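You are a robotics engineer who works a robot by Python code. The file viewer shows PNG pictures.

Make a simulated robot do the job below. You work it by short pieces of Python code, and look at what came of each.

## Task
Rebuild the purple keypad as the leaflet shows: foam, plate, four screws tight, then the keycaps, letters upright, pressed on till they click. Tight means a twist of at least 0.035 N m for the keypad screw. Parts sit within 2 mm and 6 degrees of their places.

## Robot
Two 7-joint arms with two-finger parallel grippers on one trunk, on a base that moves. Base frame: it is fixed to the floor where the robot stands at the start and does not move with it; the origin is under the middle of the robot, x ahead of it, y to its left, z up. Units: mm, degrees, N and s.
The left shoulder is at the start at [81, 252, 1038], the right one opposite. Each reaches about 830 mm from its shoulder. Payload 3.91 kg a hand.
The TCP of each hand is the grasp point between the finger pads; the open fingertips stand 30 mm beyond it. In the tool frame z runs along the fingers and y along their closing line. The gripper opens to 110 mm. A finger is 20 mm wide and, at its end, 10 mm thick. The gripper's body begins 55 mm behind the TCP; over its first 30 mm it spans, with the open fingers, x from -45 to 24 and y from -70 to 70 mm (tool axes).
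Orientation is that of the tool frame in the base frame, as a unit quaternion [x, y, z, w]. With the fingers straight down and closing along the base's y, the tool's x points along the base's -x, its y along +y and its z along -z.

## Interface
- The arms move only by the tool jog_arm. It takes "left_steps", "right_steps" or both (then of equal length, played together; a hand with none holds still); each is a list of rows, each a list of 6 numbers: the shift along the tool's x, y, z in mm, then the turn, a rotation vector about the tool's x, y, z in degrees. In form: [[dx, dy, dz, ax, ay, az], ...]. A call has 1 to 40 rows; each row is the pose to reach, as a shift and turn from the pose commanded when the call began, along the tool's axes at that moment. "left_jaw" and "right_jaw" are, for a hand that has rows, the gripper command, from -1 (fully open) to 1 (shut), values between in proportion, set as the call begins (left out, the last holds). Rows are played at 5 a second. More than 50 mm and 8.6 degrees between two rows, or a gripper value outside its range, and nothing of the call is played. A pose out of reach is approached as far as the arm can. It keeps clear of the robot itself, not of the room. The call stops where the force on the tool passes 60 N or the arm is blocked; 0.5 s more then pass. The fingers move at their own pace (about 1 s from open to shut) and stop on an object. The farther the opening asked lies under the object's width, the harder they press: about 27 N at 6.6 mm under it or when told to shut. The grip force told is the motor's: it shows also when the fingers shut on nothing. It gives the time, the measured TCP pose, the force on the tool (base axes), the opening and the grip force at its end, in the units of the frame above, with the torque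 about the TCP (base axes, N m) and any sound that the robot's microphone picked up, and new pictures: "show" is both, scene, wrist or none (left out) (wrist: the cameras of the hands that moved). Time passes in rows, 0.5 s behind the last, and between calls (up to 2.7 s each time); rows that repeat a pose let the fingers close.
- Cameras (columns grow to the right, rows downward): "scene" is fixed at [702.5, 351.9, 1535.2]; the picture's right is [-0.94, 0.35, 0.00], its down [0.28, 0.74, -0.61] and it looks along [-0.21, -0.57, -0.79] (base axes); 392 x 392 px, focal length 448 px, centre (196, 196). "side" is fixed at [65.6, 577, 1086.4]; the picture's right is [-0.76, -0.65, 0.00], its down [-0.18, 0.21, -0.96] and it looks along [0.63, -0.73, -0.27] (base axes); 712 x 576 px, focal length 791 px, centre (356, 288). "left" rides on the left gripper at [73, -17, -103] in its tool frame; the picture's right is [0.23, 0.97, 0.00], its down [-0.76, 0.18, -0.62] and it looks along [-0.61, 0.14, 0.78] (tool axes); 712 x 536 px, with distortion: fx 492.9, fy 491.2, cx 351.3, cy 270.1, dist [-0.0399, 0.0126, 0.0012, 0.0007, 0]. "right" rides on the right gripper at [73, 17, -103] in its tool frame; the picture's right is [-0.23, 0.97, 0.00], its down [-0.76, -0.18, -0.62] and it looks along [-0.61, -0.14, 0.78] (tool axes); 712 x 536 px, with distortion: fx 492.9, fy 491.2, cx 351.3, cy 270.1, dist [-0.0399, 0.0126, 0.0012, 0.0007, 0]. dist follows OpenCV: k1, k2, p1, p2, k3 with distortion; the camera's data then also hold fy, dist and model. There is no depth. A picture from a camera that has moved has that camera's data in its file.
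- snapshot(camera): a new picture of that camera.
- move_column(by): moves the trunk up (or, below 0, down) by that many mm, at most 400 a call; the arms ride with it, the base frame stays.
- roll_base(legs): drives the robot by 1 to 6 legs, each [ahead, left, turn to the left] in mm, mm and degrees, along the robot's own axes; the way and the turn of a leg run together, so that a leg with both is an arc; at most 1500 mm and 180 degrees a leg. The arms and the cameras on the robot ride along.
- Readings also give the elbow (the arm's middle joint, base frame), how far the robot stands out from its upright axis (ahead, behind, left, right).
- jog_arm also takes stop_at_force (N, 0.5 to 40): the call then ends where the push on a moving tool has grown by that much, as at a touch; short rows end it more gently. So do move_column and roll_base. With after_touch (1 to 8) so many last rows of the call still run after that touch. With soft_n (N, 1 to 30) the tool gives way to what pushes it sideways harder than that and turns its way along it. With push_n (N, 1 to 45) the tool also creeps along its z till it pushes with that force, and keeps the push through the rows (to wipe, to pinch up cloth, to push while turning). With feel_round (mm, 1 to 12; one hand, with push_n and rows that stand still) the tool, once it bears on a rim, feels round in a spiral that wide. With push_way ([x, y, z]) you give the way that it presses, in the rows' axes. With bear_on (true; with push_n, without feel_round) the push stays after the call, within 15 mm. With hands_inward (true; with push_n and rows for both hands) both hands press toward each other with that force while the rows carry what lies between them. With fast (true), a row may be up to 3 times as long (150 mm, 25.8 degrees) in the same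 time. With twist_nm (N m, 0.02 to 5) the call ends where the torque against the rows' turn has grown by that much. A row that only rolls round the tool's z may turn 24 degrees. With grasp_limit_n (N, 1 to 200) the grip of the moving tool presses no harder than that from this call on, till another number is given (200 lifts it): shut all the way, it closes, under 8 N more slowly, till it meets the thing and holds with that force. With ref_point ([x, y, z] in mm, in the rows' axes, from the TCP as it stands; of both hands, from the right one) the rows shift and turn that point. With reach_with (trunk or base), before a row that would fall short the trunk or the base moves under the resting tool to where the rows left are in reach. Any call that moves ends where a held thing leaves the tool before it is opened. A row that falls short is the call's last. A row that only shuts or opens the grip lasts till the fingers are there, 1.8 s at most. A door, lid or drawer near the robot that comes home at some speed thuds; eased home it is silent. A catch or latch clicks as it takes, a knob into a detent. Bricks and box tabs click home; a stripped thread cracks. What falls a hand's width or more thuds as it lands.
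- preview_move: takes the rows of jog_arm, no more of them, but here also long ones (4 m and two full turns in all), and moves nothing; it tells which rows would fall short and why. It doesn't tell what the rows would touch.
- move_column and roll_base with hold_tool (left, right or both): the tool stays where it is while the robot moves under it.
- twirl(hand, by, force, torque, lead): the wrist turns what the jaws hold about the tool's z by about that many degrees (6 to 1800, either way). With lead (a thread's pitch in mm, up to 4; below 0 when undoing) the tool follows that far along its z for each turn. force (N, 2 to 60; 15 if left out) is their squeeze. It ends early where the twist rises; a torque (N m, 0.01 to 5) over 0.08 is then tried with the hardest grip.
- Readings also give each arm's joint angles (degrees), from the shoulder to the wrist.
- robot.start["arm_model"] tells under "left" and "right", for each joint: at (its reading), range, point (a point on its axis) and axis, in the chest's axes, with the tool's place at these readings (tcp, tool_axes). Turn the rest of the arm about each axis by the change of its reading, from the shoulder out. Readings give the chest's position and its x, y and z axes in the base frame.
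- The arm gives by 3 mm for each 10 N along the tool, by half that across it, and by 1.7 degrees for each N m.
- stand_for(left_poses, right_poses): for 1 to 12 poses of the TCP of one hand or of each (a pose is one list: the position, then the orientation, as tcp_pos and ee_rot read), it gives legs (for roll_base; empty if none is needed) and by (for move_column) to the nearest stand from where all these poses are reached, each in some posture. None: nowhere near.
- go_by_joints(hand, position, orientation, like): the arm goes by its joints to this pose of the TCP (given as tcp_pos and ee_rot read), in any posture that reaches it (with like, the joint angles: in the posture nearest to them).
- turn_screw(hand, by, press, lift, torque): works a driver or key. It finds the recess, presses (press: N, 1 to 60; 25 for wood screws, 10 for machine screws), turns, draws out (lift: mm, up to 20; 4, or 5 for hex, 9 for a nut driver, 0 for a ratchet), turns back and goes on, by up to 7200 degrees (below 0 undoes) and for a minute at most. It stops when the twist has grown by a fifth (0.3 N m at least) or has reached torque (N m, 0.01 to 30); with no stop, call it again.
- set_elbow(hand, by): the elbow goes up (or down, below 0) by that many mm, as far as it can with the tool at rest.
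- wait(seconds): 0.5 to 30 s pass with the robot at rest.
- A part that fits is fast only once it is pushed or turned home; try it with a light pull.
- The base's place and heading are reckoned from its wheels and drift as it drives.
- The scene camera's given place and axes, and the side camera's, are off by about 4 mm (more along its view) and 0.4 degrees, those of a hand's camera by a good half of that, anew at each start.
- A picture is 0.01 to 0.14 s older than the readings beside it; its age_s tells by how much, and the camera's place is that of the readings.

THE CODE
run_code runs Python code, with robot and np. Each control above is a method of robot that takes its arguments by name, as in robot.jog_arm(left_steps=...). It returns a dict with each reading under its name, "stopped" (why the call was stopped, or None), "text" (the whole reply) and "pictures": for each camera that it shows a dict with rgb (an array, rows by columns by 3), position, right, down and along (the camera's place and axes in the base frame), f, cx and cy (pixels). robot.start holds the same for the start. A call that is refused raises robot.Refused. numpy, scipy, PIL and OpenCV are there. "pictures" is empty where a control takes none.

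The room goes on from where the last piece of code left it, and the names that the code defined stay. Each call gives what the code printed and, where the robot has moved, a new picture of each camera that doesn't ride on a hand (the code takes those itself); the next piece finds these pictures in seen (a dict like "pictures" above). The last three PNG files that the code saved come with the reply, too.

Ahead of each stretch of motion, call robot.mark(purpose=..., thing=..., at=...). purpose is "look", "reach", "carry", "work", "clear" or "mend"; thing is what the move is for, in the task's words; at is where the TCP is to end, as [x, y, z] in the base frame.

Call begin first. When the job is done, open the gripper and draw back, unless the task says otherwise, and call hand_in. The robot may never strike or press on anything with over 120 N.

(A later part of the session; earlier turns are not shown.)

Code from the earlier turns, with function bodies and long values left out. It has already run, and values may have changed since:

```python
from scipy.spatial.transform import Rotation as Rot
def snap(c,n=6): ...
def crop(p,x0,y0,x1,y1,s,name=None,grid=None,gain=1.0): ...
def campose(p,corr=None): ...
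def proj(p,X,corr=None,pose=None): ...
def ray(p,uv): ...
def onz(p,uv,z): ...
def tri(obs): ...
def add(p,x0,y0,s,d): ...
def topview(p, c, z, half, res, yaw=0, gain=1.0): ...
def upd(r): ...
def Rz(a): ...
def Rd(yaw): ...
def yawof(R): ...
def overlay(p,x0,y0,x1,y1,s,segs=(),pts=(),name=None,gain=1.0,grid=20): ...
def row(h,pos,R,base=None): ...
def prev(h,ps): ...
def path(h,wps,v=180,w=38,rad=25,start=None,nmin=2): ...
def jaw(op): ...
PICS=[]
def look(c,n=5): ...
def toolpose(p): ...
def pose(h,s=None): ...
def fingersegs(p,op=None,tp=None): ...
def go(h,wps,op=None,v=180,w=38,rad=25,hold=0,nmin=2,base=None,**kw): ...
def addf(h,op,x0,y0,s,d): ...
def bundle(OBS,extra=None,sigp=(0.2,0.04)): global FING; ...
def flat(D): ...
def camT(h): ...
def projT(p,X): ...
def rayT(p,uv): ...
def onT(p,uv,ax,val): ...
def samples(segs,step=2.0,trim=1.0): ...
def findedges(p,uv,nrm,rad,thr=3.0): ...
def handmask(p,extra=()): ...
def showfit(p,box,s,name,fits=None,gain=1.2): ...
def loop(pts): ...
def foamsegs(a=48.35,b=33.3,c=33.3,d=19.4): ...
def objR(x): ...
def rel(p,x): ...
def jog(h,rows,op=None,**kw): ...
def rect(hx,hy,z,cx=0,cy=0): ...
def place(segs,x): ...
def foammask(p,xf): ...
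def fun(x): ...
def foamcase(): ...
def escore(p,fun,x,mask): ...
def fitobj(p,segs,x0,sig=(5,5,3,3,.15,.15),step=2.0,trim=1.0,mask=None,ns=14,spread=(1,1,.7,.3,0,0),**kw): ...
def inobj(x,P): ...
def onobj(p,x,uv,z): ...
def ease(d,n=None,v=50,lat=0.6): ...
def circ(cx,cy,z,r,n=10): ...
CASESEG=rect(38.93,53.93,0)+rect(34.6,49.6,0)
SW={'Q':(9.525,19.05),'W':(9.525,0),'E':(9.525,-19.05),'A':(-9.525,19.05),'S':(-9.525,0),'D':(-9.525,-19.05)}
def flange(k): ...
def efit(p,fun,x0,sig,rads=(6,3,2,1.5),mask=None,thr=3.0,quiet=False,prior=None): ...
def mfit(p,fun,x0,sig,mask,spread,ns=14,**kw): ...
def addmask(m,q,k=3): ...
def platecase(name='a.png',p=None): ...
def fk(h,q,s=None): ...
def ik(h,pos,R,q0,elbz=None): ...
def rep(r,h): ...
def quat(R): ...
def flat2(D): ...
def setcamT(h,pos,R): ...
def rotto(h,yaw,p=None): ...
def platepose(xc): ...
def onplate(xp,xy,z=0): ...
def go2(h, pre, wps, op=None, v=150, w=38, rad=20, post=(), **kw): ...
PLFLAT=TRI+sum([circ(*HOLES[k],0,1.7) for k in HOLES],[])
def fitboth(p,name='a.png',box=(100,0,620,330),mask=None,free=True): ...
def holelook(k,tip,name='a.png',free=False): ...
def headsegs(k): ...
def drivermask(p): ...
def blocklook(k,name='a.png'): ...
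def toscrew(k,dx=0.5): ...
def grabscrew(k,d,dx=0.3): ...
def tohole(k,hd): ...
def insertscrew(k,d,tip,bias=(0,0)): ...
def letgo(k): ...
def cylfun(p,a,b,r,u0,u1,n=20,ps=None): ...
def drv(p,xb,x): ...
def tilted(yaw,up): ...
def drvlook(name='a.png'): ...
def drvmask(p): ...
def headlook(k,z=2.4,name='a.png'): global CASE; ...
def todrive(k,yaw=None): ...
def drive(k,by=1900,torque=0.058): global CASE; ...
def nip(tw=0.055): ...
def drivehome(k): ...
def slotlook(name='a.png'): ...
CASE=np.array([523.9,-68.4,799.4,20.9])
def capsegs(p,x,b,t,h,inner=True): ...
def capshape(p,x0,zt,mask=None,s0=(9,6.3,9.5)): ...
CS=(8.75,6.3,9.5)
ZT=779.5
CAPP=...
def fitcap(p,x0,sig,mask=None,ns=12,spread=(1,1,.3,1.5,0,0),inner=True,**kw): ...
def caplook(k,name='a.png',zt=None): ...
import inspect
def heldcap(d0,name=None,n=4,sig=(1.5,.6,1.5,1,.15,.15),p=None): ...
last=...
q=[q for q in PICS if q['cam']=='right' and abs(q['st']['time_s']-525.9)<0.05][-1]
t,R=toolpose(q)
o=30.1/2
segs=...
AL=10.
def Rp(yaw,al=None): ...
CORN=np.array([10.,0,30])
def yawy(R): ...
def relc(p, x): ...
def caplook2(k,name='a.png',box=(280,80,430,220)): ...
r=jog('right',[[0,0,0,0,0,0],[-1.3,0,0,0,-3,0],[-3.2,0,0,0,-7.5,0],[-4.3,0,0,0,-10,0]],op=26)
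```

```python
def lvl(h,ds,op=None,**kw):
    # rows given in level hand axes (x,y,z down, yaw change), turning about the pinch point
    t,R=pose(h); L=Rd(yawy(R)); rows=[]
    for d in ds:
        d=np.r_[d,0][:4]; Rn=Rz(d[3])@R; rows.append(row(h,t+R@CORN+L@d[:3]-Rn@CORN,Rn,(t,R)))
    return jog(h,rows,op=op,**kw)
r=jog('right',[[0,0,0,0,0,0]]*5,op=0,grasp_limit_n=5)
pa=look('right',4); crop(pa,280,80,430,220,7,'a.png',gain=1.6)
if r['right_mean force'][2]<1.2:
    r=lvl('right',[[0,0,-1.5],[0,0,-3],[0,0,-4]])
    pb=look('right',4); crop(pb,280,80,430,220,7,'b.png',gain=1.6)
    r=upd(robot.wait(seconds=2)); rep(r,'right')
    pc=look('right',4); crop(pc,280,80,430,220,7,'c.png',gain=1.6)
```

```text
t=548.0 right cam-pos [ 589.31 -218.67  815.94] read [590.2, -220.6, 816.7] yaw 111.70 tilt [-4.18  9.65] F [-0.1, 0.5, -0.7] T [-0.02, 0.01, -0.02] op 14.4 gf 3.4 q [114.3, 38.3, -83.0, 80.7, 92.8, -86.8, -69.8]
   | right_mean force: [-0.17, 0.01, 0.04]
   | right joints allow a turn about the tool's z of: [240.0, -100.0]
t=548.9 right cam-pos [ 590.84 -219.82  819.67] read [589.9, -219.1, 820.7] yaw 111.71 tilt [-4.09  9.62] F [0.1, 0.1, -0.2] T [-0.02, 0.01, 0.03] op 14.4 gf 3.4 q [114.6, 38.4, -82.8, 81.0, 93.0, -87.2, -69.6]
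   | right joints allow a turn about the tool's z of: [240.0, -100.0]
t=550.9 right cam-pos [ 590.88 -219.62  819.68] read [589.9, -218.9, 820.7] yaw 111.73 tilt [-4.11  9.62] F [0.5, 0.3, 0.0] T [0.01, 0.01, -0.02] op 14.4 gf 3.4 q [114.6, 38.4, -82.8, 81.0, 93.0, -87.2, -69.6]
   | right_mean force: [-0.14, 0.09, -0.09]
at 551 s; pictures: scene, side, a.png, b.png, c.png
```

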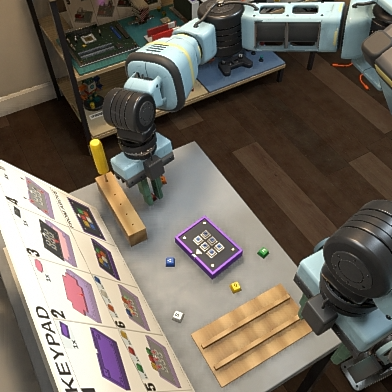

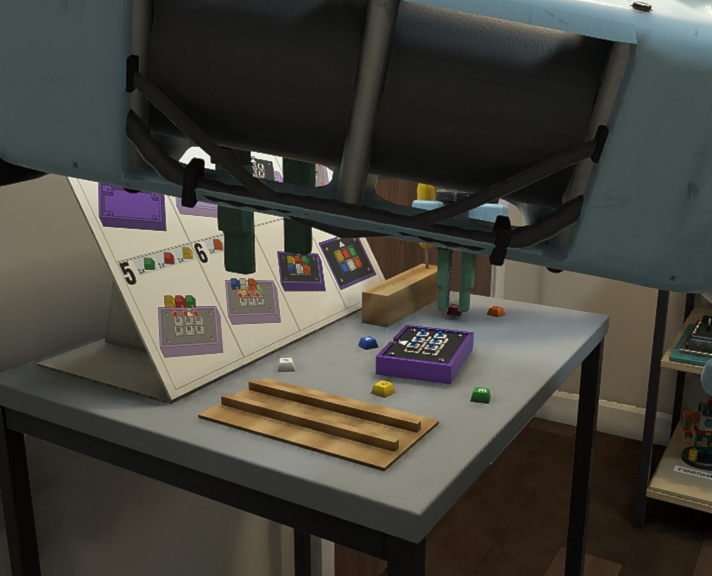

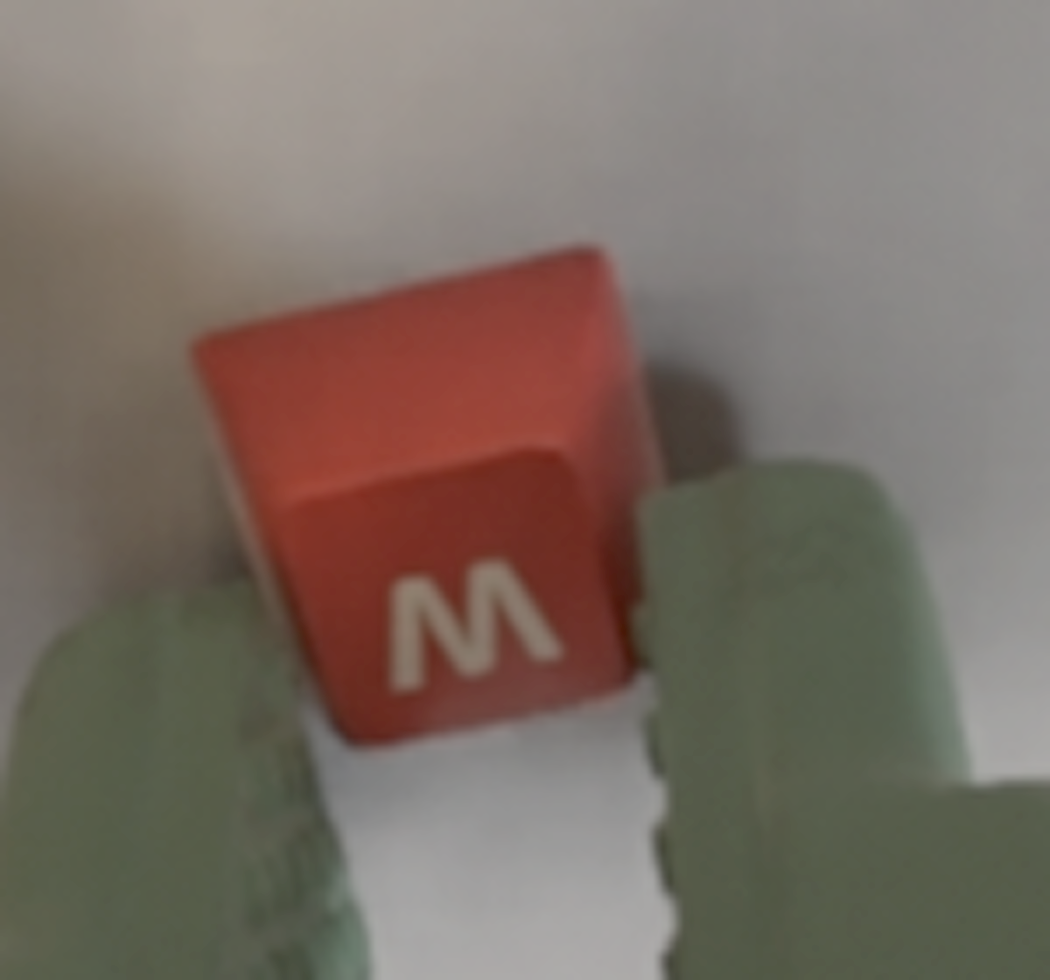

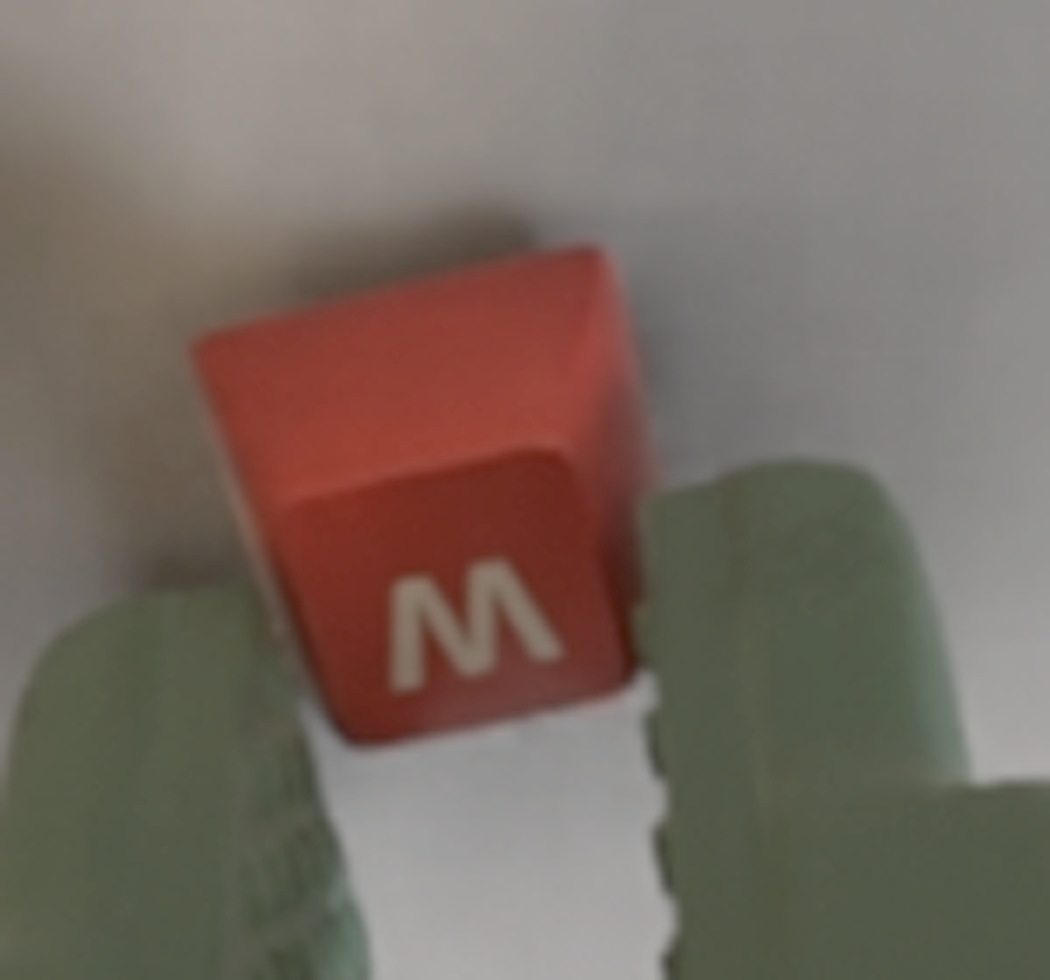

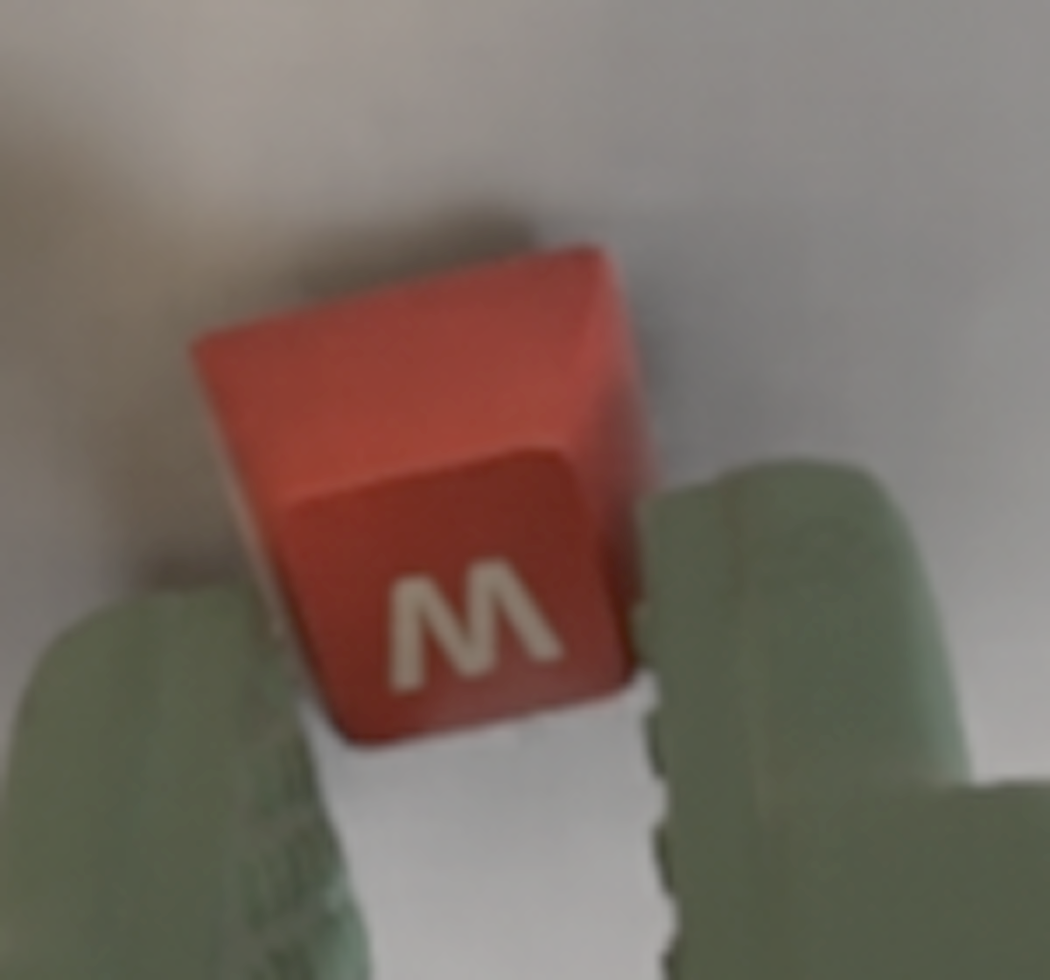

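```python
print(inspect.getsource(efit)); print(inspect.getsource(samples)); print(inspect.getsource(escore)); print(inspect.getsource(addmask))
print(len(PLFLAT), len(CASESEG)); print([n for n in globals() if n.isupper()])
pWg=pa
for zs in (.3,3):
    x=fitcap(pa,[590.8,-222.9,ZT,111.5],(3,3,zs,4,.15,.15),inner=False); print(relc(pa,x))
showfit(pa,(280,80,430,220),7,'a.png',gain=1.5)
```

```text
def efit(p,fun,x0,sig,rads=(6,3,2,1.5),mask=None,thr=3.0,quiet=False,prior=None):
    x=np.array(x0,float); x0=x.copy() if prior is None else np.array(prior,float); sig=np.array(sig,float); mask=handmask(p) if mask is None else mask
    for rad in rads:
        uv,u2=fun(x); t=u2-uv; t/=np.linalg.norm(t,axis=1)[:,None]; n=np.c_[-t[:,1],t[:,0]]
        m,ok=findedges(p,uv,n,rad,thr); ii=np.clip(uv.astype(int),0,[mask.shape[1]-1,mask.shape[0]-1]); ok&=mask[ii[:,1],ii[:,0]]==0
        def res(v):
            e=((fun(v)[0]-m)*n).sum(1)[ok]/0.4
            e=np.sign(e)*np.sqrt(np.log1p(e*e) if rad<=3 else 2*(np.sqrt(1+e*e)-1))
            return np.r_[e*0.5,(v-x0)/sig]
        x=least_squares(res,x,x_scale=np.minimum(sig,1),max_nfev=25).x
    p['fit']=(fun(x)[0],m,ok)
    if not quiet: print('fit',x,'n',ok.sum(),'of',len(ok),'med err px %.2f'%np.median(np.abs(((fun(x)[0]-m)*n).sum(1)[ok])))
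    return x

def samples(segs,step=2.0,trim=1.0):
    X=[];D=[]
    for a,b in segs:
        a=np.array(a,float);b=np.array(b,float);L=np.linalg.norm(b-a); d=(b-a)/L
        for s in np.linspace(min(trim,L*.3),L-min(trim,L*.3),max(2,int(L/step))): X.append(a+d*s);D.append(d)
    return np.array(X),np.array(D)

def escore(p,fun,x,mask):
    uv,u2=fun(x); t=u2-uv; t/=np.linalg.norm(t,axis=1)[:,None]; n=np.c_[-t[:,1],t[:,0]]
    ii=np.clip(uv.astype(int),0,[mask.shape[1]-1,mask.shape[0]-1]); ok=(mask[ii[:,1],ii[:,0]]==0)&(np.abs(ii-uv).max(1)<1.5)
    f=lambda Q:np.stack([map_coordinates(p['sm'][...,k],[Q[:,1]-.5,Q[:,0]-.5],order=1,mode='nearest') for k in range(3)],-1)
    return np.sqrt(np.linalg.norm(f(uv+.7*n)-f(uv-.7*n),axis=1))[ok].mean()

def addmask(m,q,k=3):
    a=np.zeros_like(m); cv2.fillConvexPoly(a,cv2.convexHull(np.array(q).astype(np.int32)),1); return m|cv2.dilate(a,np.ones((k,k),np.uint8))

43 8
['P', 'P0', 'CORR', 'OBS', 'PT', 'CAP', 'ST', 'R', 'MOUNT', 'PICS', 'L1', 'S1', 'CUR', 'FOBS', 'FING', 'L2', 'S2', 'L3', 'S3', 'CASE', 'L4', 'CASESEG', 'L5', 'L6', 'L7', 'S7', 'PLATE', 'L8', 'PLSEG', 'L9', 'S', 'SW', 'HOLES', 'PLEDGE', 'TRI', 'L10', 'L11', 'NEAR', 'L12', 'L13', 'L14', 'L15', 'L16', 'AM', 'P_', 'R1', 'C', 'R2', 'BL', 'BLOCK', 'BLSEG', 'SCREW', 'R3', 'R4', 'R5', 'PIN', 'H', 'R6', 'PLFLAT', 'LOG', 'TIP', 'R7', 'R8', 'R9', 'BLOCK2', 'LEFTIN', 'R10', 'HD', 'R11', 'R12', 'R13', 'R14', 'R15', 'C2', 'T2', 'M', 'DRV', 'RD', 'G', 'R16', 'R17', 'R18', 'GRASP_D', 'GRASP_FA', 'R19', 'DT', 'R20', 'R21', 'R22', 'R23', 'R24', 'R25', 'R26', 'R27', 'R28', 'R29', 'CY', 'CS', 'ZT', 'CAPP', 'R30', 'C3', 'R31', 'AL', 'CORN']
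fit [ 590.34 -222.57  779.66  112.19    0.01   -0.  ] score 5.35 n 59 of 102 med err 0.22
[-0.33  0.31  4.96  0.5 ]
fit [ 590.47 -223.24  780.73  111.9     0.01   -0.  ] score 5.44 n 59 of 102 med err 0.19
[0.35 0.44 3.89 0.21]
at 551 s; pictures: a.png
```

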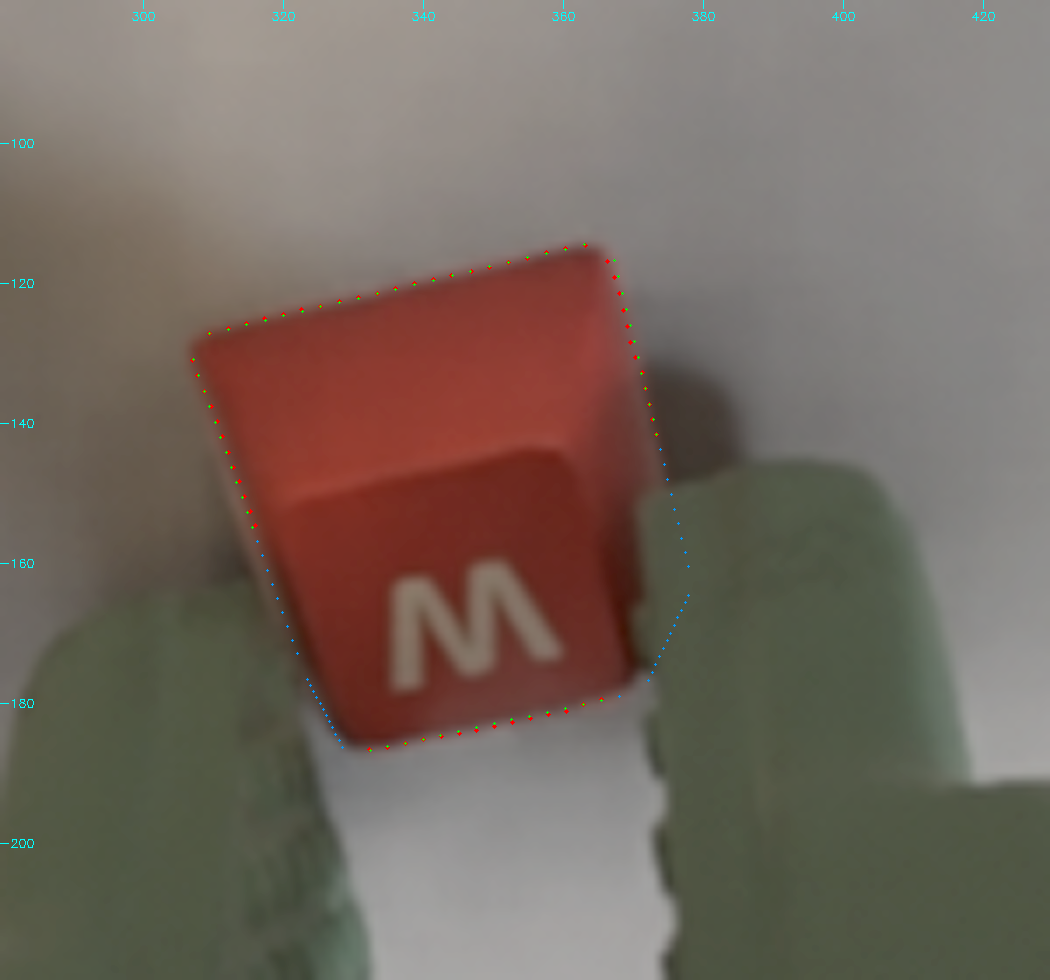

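```python
def sethold(p,x):
    global HELD
    t,R=toolpose(p); HELD=(R.T@(np.array(x[:3])-t),R.T@objR(np.r_[x,0,0][:6]))
def tcpfor(pos,yaw):
    R=Rz(yaw)@HELD[1].T; return np.array(pos,float)-R@HELD[0],R
def heldnow(p):
    t,R=toolpose(p); Rc=R@HELD[1]; return t+R@HELD[0],Rc
def capverts(c,Rc,g=0.3):
    return np.array([c+Rc@[u*(w+g),v*(w+g),z] for w,z in((CS[0],0),(CS[1],CS[2])) for u in(-1,1) for v in(-1,1)])
DONE=[]
def keymask(p,held=True):
    m=handmask(p)
    if held: m=addmask(m,proj(p,capverts(*heldnow(p))),7)
    xp=platepose(CASE)
    for k in DONE: m=addmask(m,proj(p,capverts(onplate(xp,SW[k],ZON),Rz(xp[3]),1.5)),9)
    return m
ZON=5.5
def keylook(k,name='a.png',box=(170,0,530,300)):
    global CASE
    p=look('right',6); xc,xp=fitboth(p,None,mask=keymask(p)); CASE=np.array(xc[:4])
    c,Rc=heldnow(p); t,R=toolpose(p); e=Rd(yawy(R)).T@(onplate(xp,SW[k])-c); dy=(xp[3]-np.degrees(np.arctan2(Rc[1,0],Rc[0,0]))+180)%360-180
    print('to go (level hand axes; z = cap base over plate)',e,'yaw',round(dy,2),'cap tilt',np.degrees(Rc[:2,2]))
    showfit(p,box,3,name,gain=1.5); return p,xp,np.r_[e,dy]
sethold(pWg,[590.35,-222.5,779.55,112.1])
xp=platepose(CASE); tt,RR=tcpfor(onplate(xp,SW['W'],17),xp[3]); print(tt)
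t,R=pose('right')
robot.mark(purpose='carry',thing='red keycap W',at=(tt-[0,0,8]).tolist())
r=go('right',[(*(t+[-6,18,32]),Rz(-5)@R),(*(tt+[0,0,9]),RR),(*tt,RR)],v=150,rad=20)
p,xp,e=keylook('W')
```

```text
[536.34 -63.85 851.19]
t=554.2 right cam-pos [535.46 -61.8  849.45] read [535.9, -62.1, 849.8] yaw 20.51 tilt [9.71 3.79] F [0.1, 0.4, -0.4] T [-0.01, 0.02, 0.03] op 14.4 gf 3.5 q [118.5, 24.7, -85.1, 99.6, 77.6, -87.3, 54.2]
   | right joints allow a turn about the tool's z of: [120.0, -220.0]
fit [523.1  -67.14 799.27  20.8   -0.04   0.02] score 7.06 n 245 of 468 med err 0.11
fit [522.9  -66.93 797.67  21.05  -0.04   0.02] score 5.58 n 51 of 118 med err 0.49
plate in case [-0.12  0.27 -1.6 ] 0.25 case in tool [22.34 -0.8  46.9   0.29]
to go (level hand axes; z = cap base over plate) [ 0.04 -0.65 15.4 ] yaw 0.14 cap tilt [0.02 0.2 ]
at 554 s; pictures: scene, side, a.png
```

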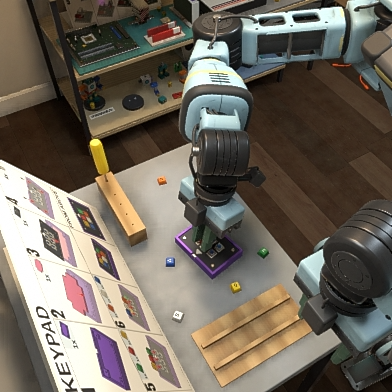

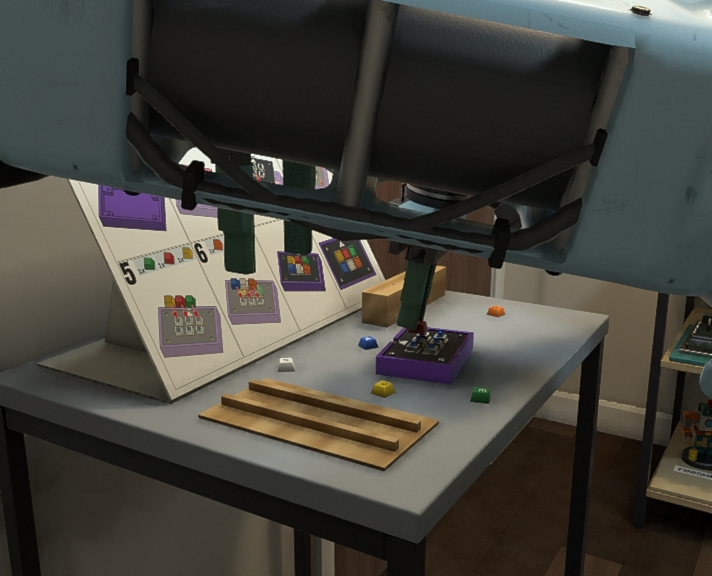

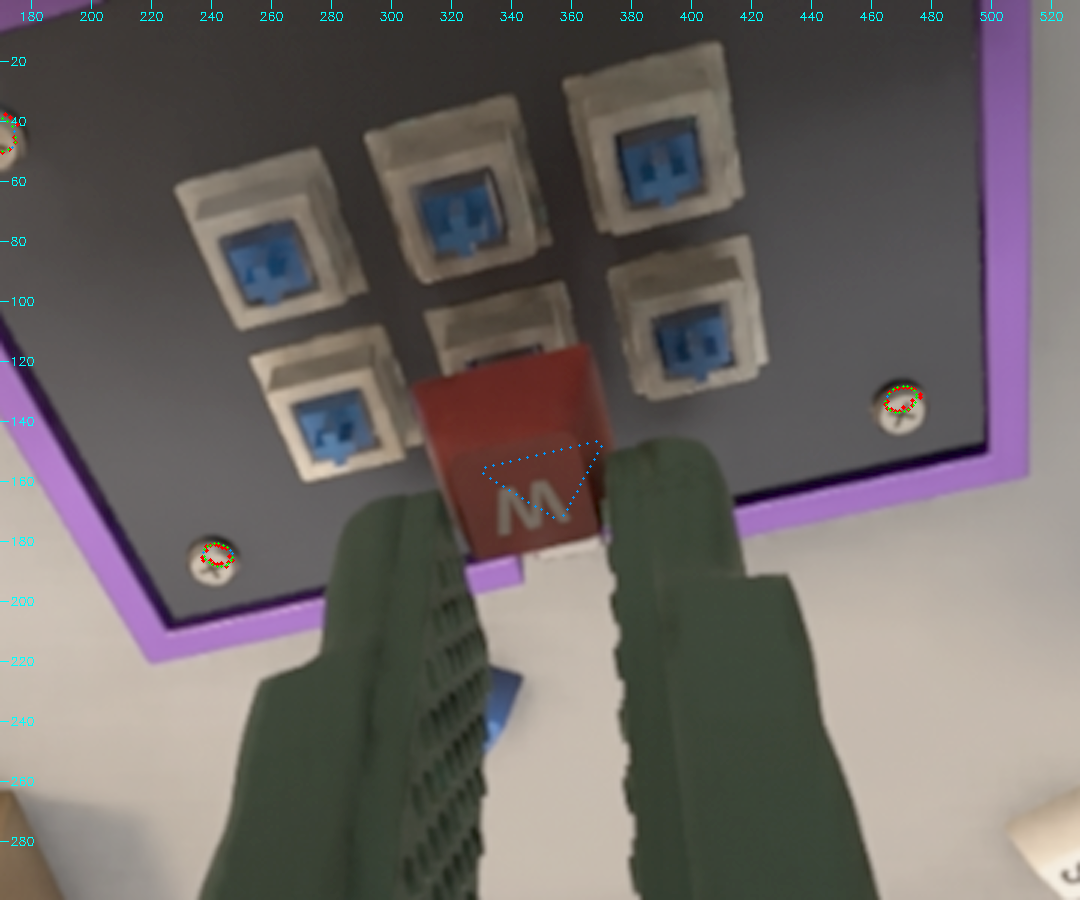

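```python
R32=p
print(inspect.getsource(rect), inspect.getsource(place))
xp=platepose(CASE)
def sq(c,hx,hy,z):
    P=[np.array([c[0]+u*hx,c[1]+v*hy,z]) for u,v in[(1,1),(-1,1),(-1,-1),(1,-1)]]; return [(P[i],P[(i+1)%4]) for i in range(4)]
segs=[]
for k,c in SW.items():
    segs+=sq(c,7.8,7.8,0)+sq(c,3.9,3.9,5.6)+[(np.r_[c[0]-2,c[1],10],np.r_[c[0]+2,c[1],10]),(np.r_[c[0],c[1]-2,10],np.r_[c[0],c[1]+2,10])]
c,Rc=heldnow(p)
cs=[(c+Rc@a,c+Rc@b) for a,b in sq((0,0),8.75,8.75,0)+sq((0,0),6.3,6.3,9.5)]
overlay(p,220,5,435,195,5,place(segs,xp)+cs,[],'a.png',gain=1.8)
crop(p,280,5,435,140,7,'b.png',gain=2.2)
```

```text
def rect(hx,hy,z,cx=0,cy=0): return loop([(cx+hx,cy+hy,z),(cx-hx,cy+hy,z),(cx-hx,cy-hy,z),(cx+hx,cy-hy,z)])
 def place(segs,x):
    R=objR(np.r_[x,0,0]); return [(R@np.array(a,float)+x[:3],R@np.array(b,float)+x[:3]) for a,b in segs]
at 554 s; pictures: a.png, b.png
```

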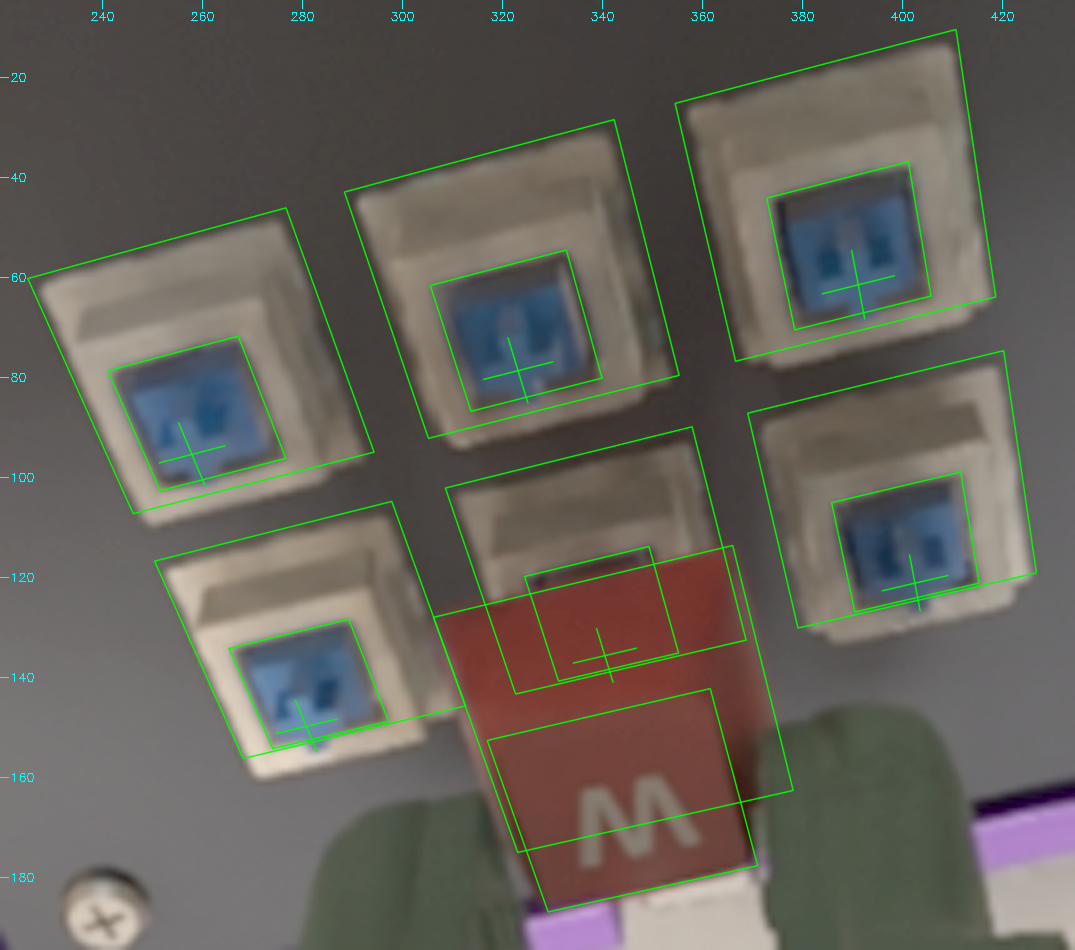

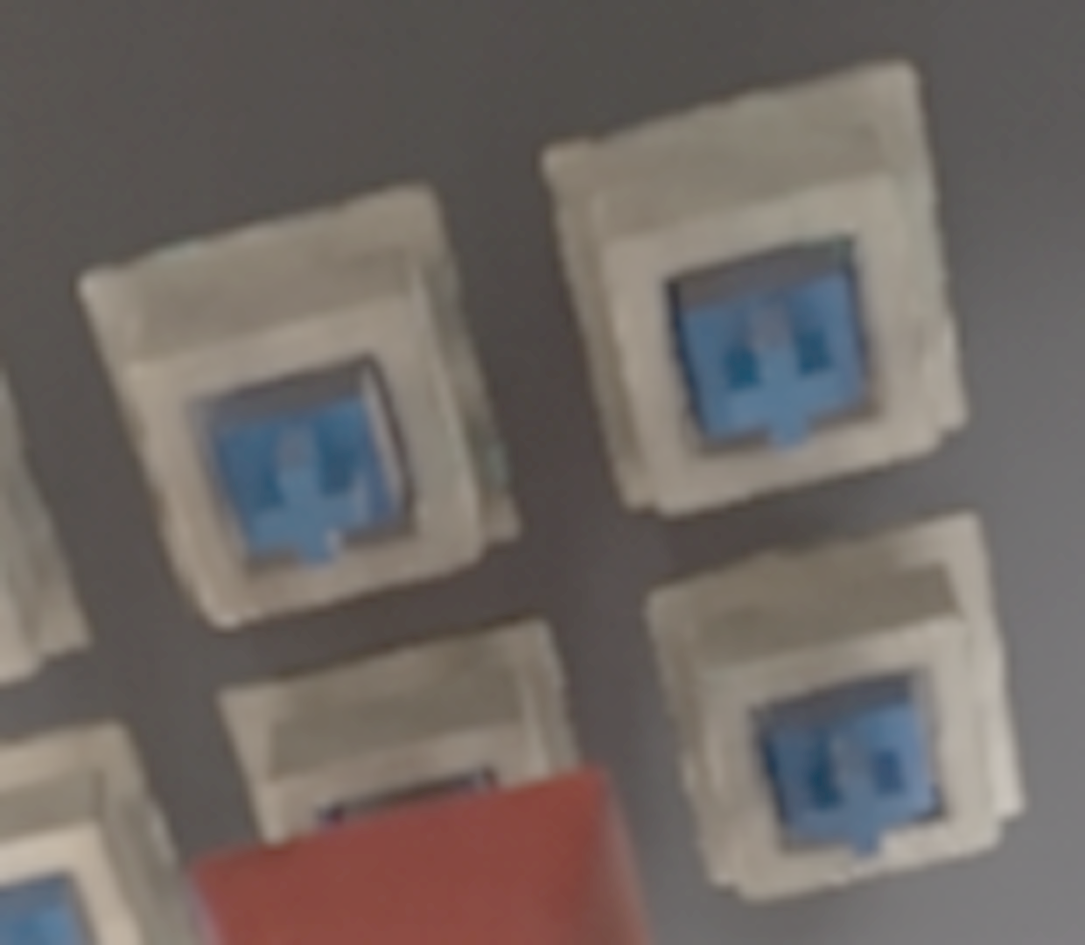

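```python
PIN=np.array([-0.2,0.33,-1.6,0.22])
def keylook(k,name='a.png',box=(220,20,470,230)):
    global CASE
    p=look('right',6); xc=fitobj(p,CASESEG,CASE,sig=(5,5,3,3,.15,.15),thr=1.5,step=1.5,mask=keymask(p)); xp=platepose(xc); CASE=np.array(xc[:4])
    c,Rc=heldnow(p); t,R=toolpose(p); e=Rd(yawy(R)).T@(onplate(xp,SW[k])-c); dy=(xp[3]-np.degrees(np.arctan2(Rc[1,0],Rc[0,0]))+180)%360-180
    print('TO GO (level hand axes; z = cap base over plate)',e,'yaw',round(dy,2),'cap tilt',np.degrees(Rc[:2,2]))
    segs=[]
    for kk,cc in SW.items():
        segs+= sq(cc,6.3,6.3,ZON+9.5) if kk in DONE else sq(cc,3.7,3.7,5.6)
    cs=[(c+Rc@a,c+Rc@b) for a,b in sq((0,0),8.75,8.75,0)+sq((0,0),6.3,6.3,9.5)]
    overlay(p,*box,4,place(segs,xp)+cs,[],name,gain=1.7); return p,xp,np.r_[e,dy]
r=lvl('right',[[0.05,-0.4,2.4],[0.1,-0.45,3.8]])
p,xp,e=keylook('W')
```

```text
t=555.1 right cam-pos [536.01 -63.04 846.06] read [537.3, -64.4, 846.3] yaw 20.64 tilt [9.82 3.84] F [-0.4, -0.2, 0.2] T [-0.01, -0.03, -0.01] op 14.4 gf 3.4 q [118.7, 24.7, -86.2, 99.4, 77.7, -86.3, 54.0]
   | right joints allow a turn about the tool's z of: [120.0, -220.0]
fit [522.94 -67.81 799.48  20.83  -0.03  -0.07] score 7.02 n 253 of 468 med err 0.11
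TO GO (level hand axes; z = cap base over plate) [ 0.67  0.21 11.77] yaw 0.01 cap tilt [-0.1   0.16]
at 555 s; pictures: scene, side, a.png
```

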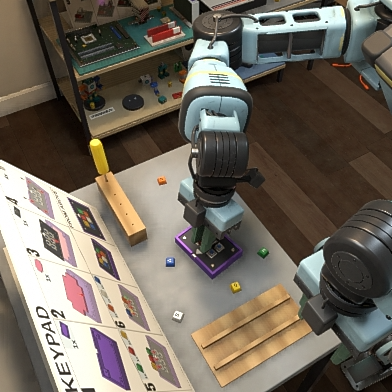

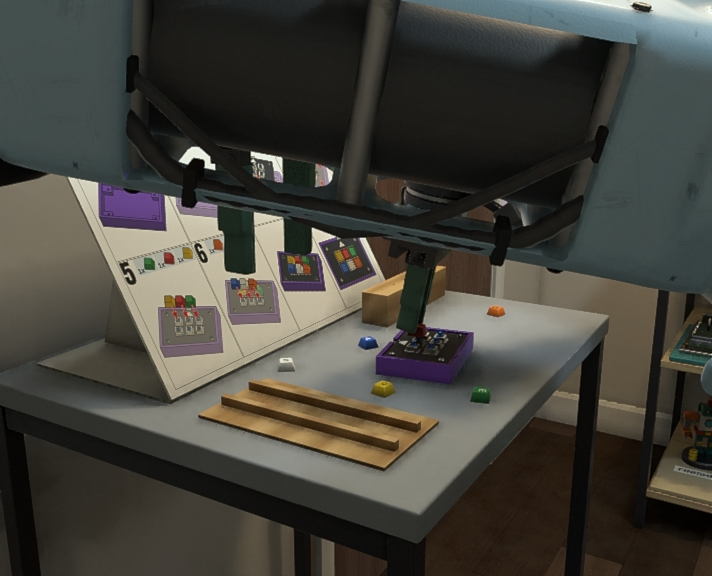

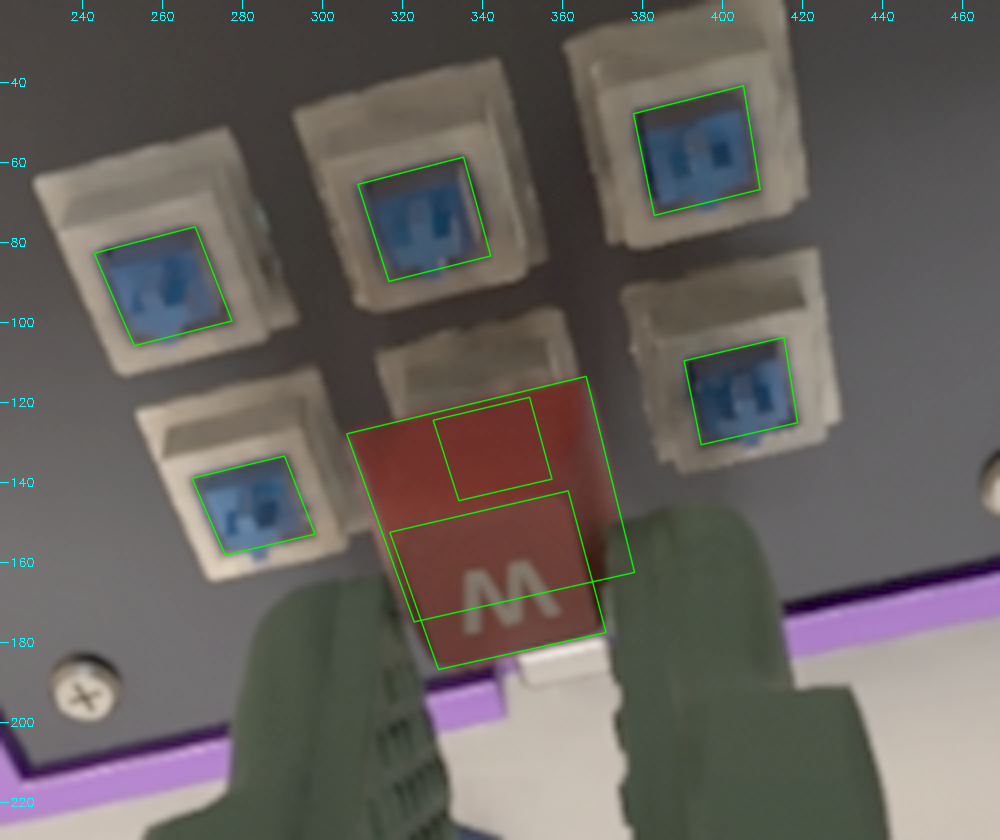

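```python
r=lvl('right',[[0.45,0.1,0.8]]+[[0.55,0.15,z] for z in (1.6,2.4,3.2,4.0,4.8,5.6,6.4)],stop_at_force=2)
p,xp,e=keylook('W')
```

```text
t=557.0 right cam-pos [536.67 -63.1  841.04] read [536.3, -64.4, 841.8] yaw 20.67 tilt [9.74 3.91] F [-0.4, 0.5, 0.2] T [-0.01, 0.0, 0.0] op 14.4 gf 3.6 q [118.1, 24.9, -86.4, 99.6, 77.2, -85.9, 54.1]
   | right joints allow a turn about the tool's z of: [120.0, -220.0]
fit [524.19 -67.3  799.77  20.86  -0.01  -0.05] score 6.83 n 261 of 468 med err 0.11
TO GO (level hand axes; z = cap base over plate) [-0.12  0.48  6.47] yaw 0.01 cap tilt [-0.02  0.1 ]
at 557 s; pictures: scene, side, a.png
```

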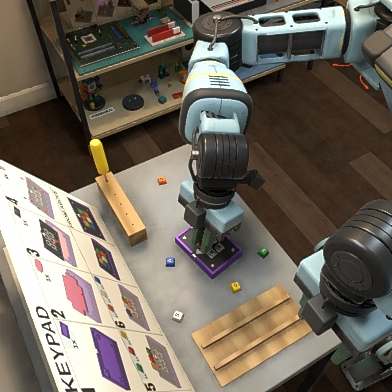

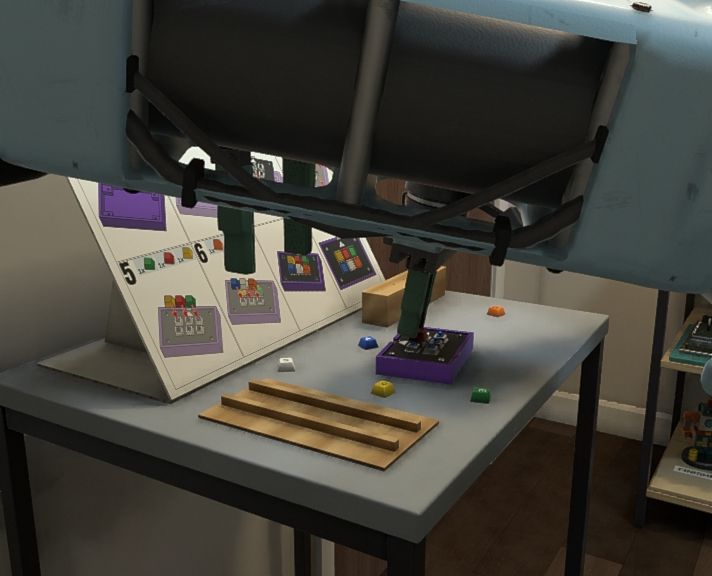

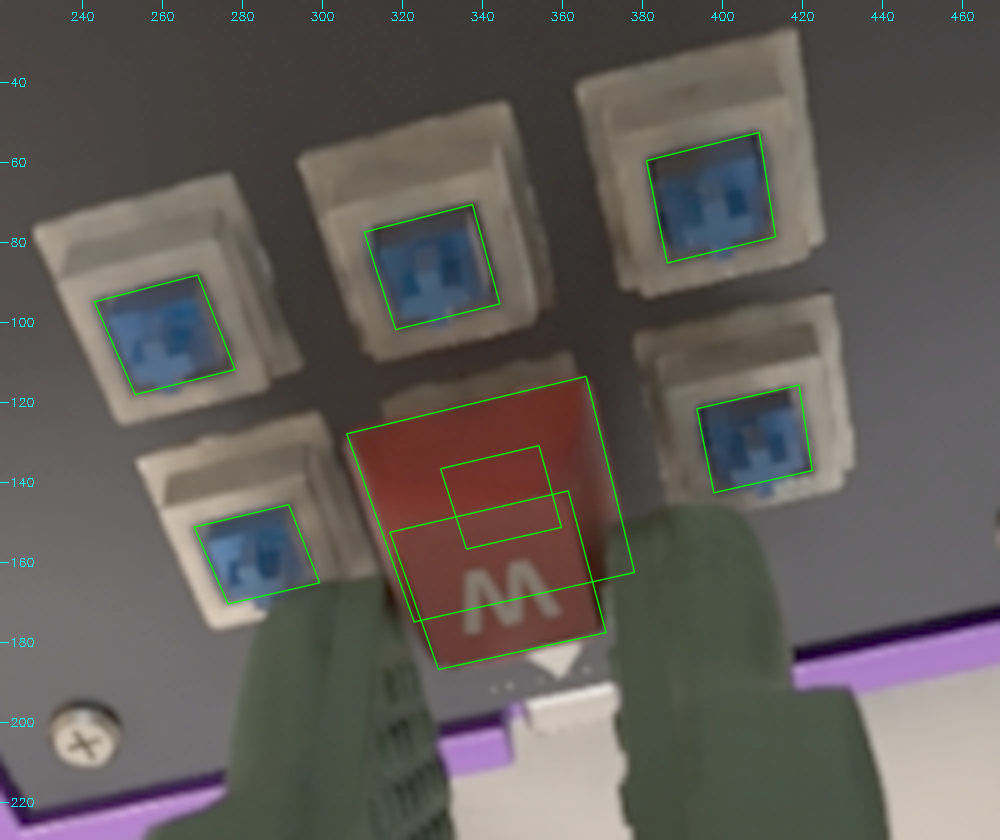

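```python
t,R=pose('right')
robot.mark(purpose='work',thing='red keycap W',at=(t-[0,0,4]).tolist())
r=lvl('right',[[-0.05,0.3,z] for z in (0.8,1.6,2.4,3.2,4.0,4.8)],stop_at_force=2.5)
p,xp,e=keylook('W')
```

```text
t=558.9 right cam-pos [535.82 -63.56 838.03] read [538.2, -63.4, 838.8] yaw 20.55 tilt [9.82 3.78] F [0.4, 0.0, 1.5] T [-0.03, 0.02, 0.01] op 14.4 gf 3.3 q [117.8, 24.8, -86.5, 99.5, 76.8, -85.8, 54.2]
   | right joints allow a turn about the tool's z of: [120.0, -220.0]
   | heard: snap, click
   | stopped in row 6 (right hand): the force on the tool changed by as much as was asked; the commanded pose now lies on the row's line, as far along as the tool got
fit [523.46 -68.46 799.83  20.76  -0.08  -0.09] score 6.81 n 264 of 468 med err 0.11
TO GO (level hand axes; z = cap base over plate) [ 0.03 -0.16  3.38] yaw 0.03 cap tilt [-0.09  0.22]
at 559 s; pictures: scene, side, a.png
```

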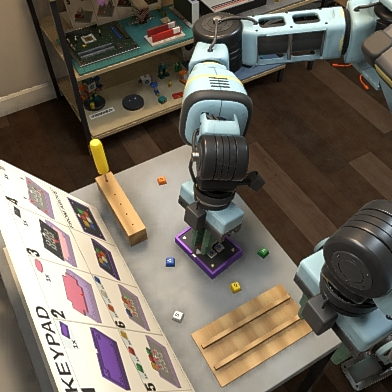

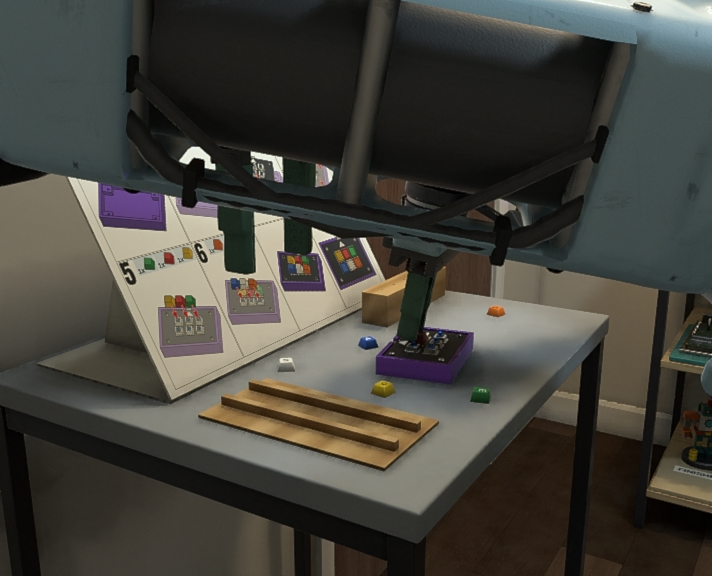

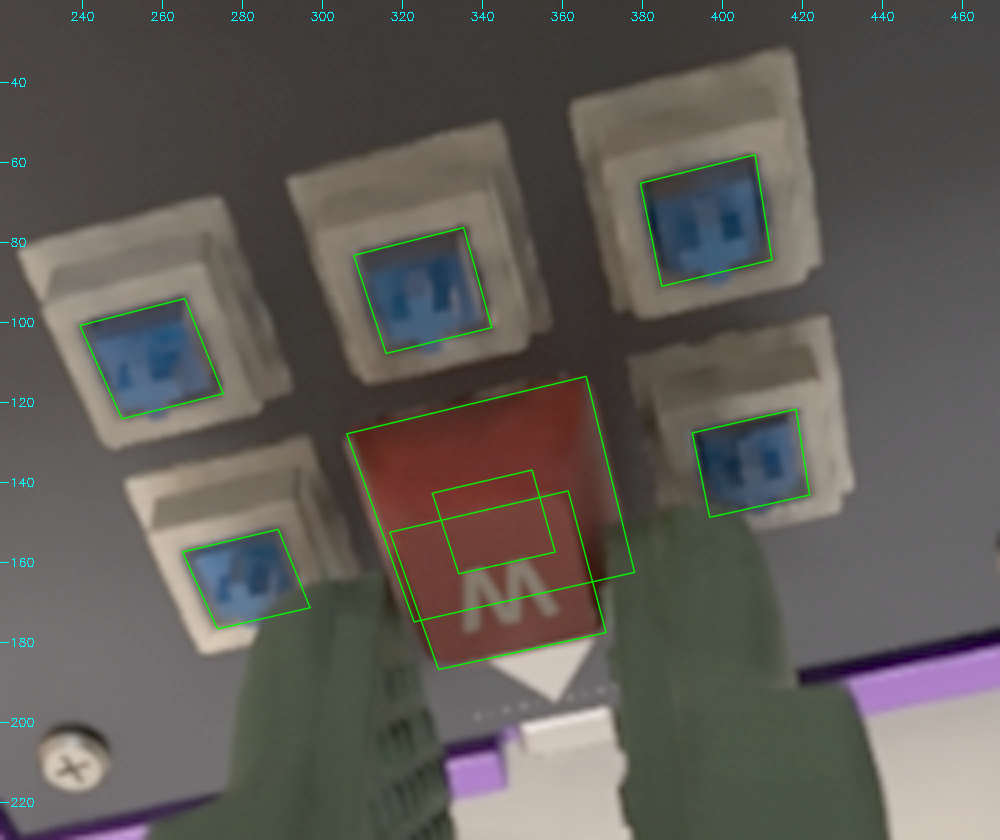

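```python
r=lvl('right',[[0,0,-z] for z in (1.2,2.2,3.0,3.6,4.2,4.8,5.4)],stop_at_force=4)
p,xp,e=keylook('W')
```

```text
t=560.9 right cam-pos [535.66 -62.41 843.28] read [538.3, -64.3, 843.5] yaw 20.63 tilt [9.86 3.74] F [0.4, 1.0, -1.4] T [0.04, 0.0, 0.03] op 13.7 gf 4.8 q [118.2, 24.8, -86.1, 99.5, 77.2, -86.2, 54.2]
   | right joints allow a turn about the tool's z of: [120.0, -220.0]
fit [523.43 -67.35 800.5   20.84  -0.14  -0.08] score 6.79 n 257 of 468 med err 0.12
TO GO (level hand axes; z = cap base over plate) [-0.05 -0.18  7.98] yaw 0.02 cap tilt [-0.14  0.27]
at 561 s; pictures: scene, side, a.png
```

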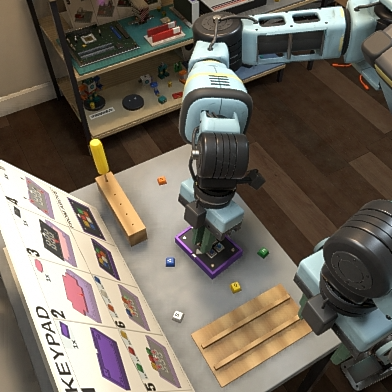

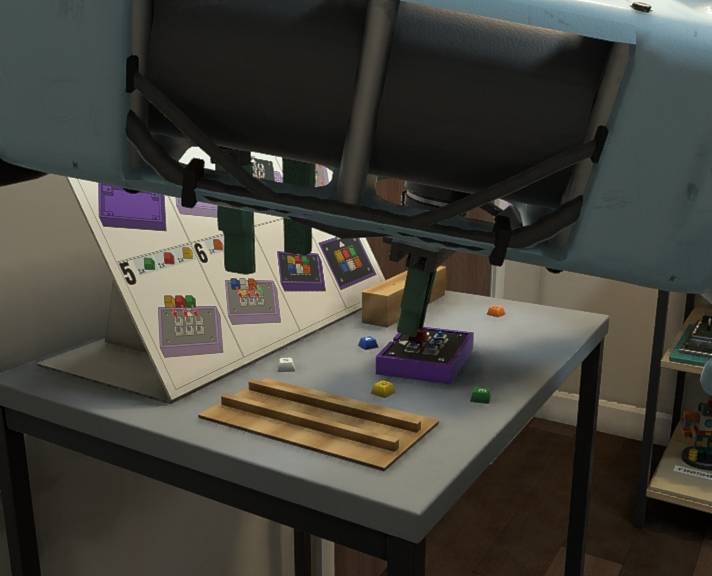

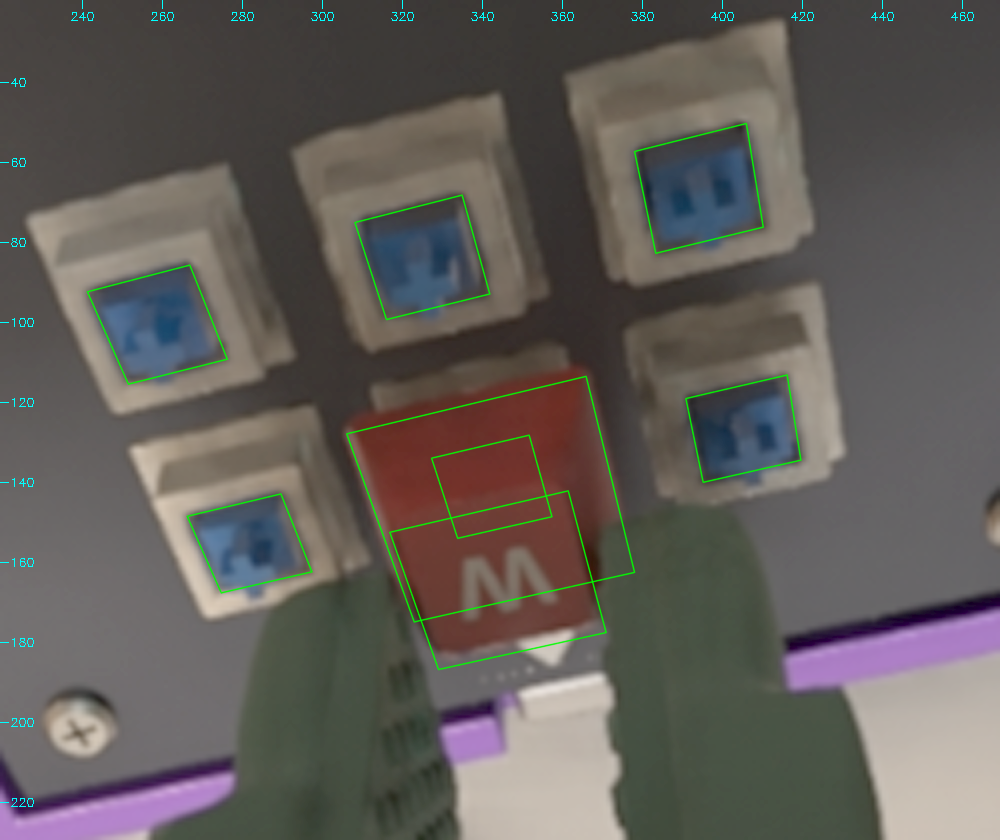

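```python
def capcheck(keys):
    s=look('scene',4); pts=[[*CAPP[k][:2],ZT+5] for k in keys]
    overlay(s,70,120,330,340,4,[],pts,'b.png')
    s2=look('side',4); overlay(s2,260,230,540,420,4,[],pts,'c.png'); return s,s2
s,s2=capcheck('QEASD')
x=fitcap(p,[*onplate(xp,SW['W'],6.3),xp[3]],(.05,.05,3,1,.15,.15),inner=False,spread=(0,0,.7,.2,0,0)); print(inobj(xp,x[:3]),x[3]-xp[3])
```

```text
fit [531.99 -63.66 805.17  20.68   0.    -0.  ] score 4.06 n 62 of 102 med err 0.76
[9.52 0.03 6.26] -0.38425094812173555
at 561 s; pictures: b.png, c.png
```

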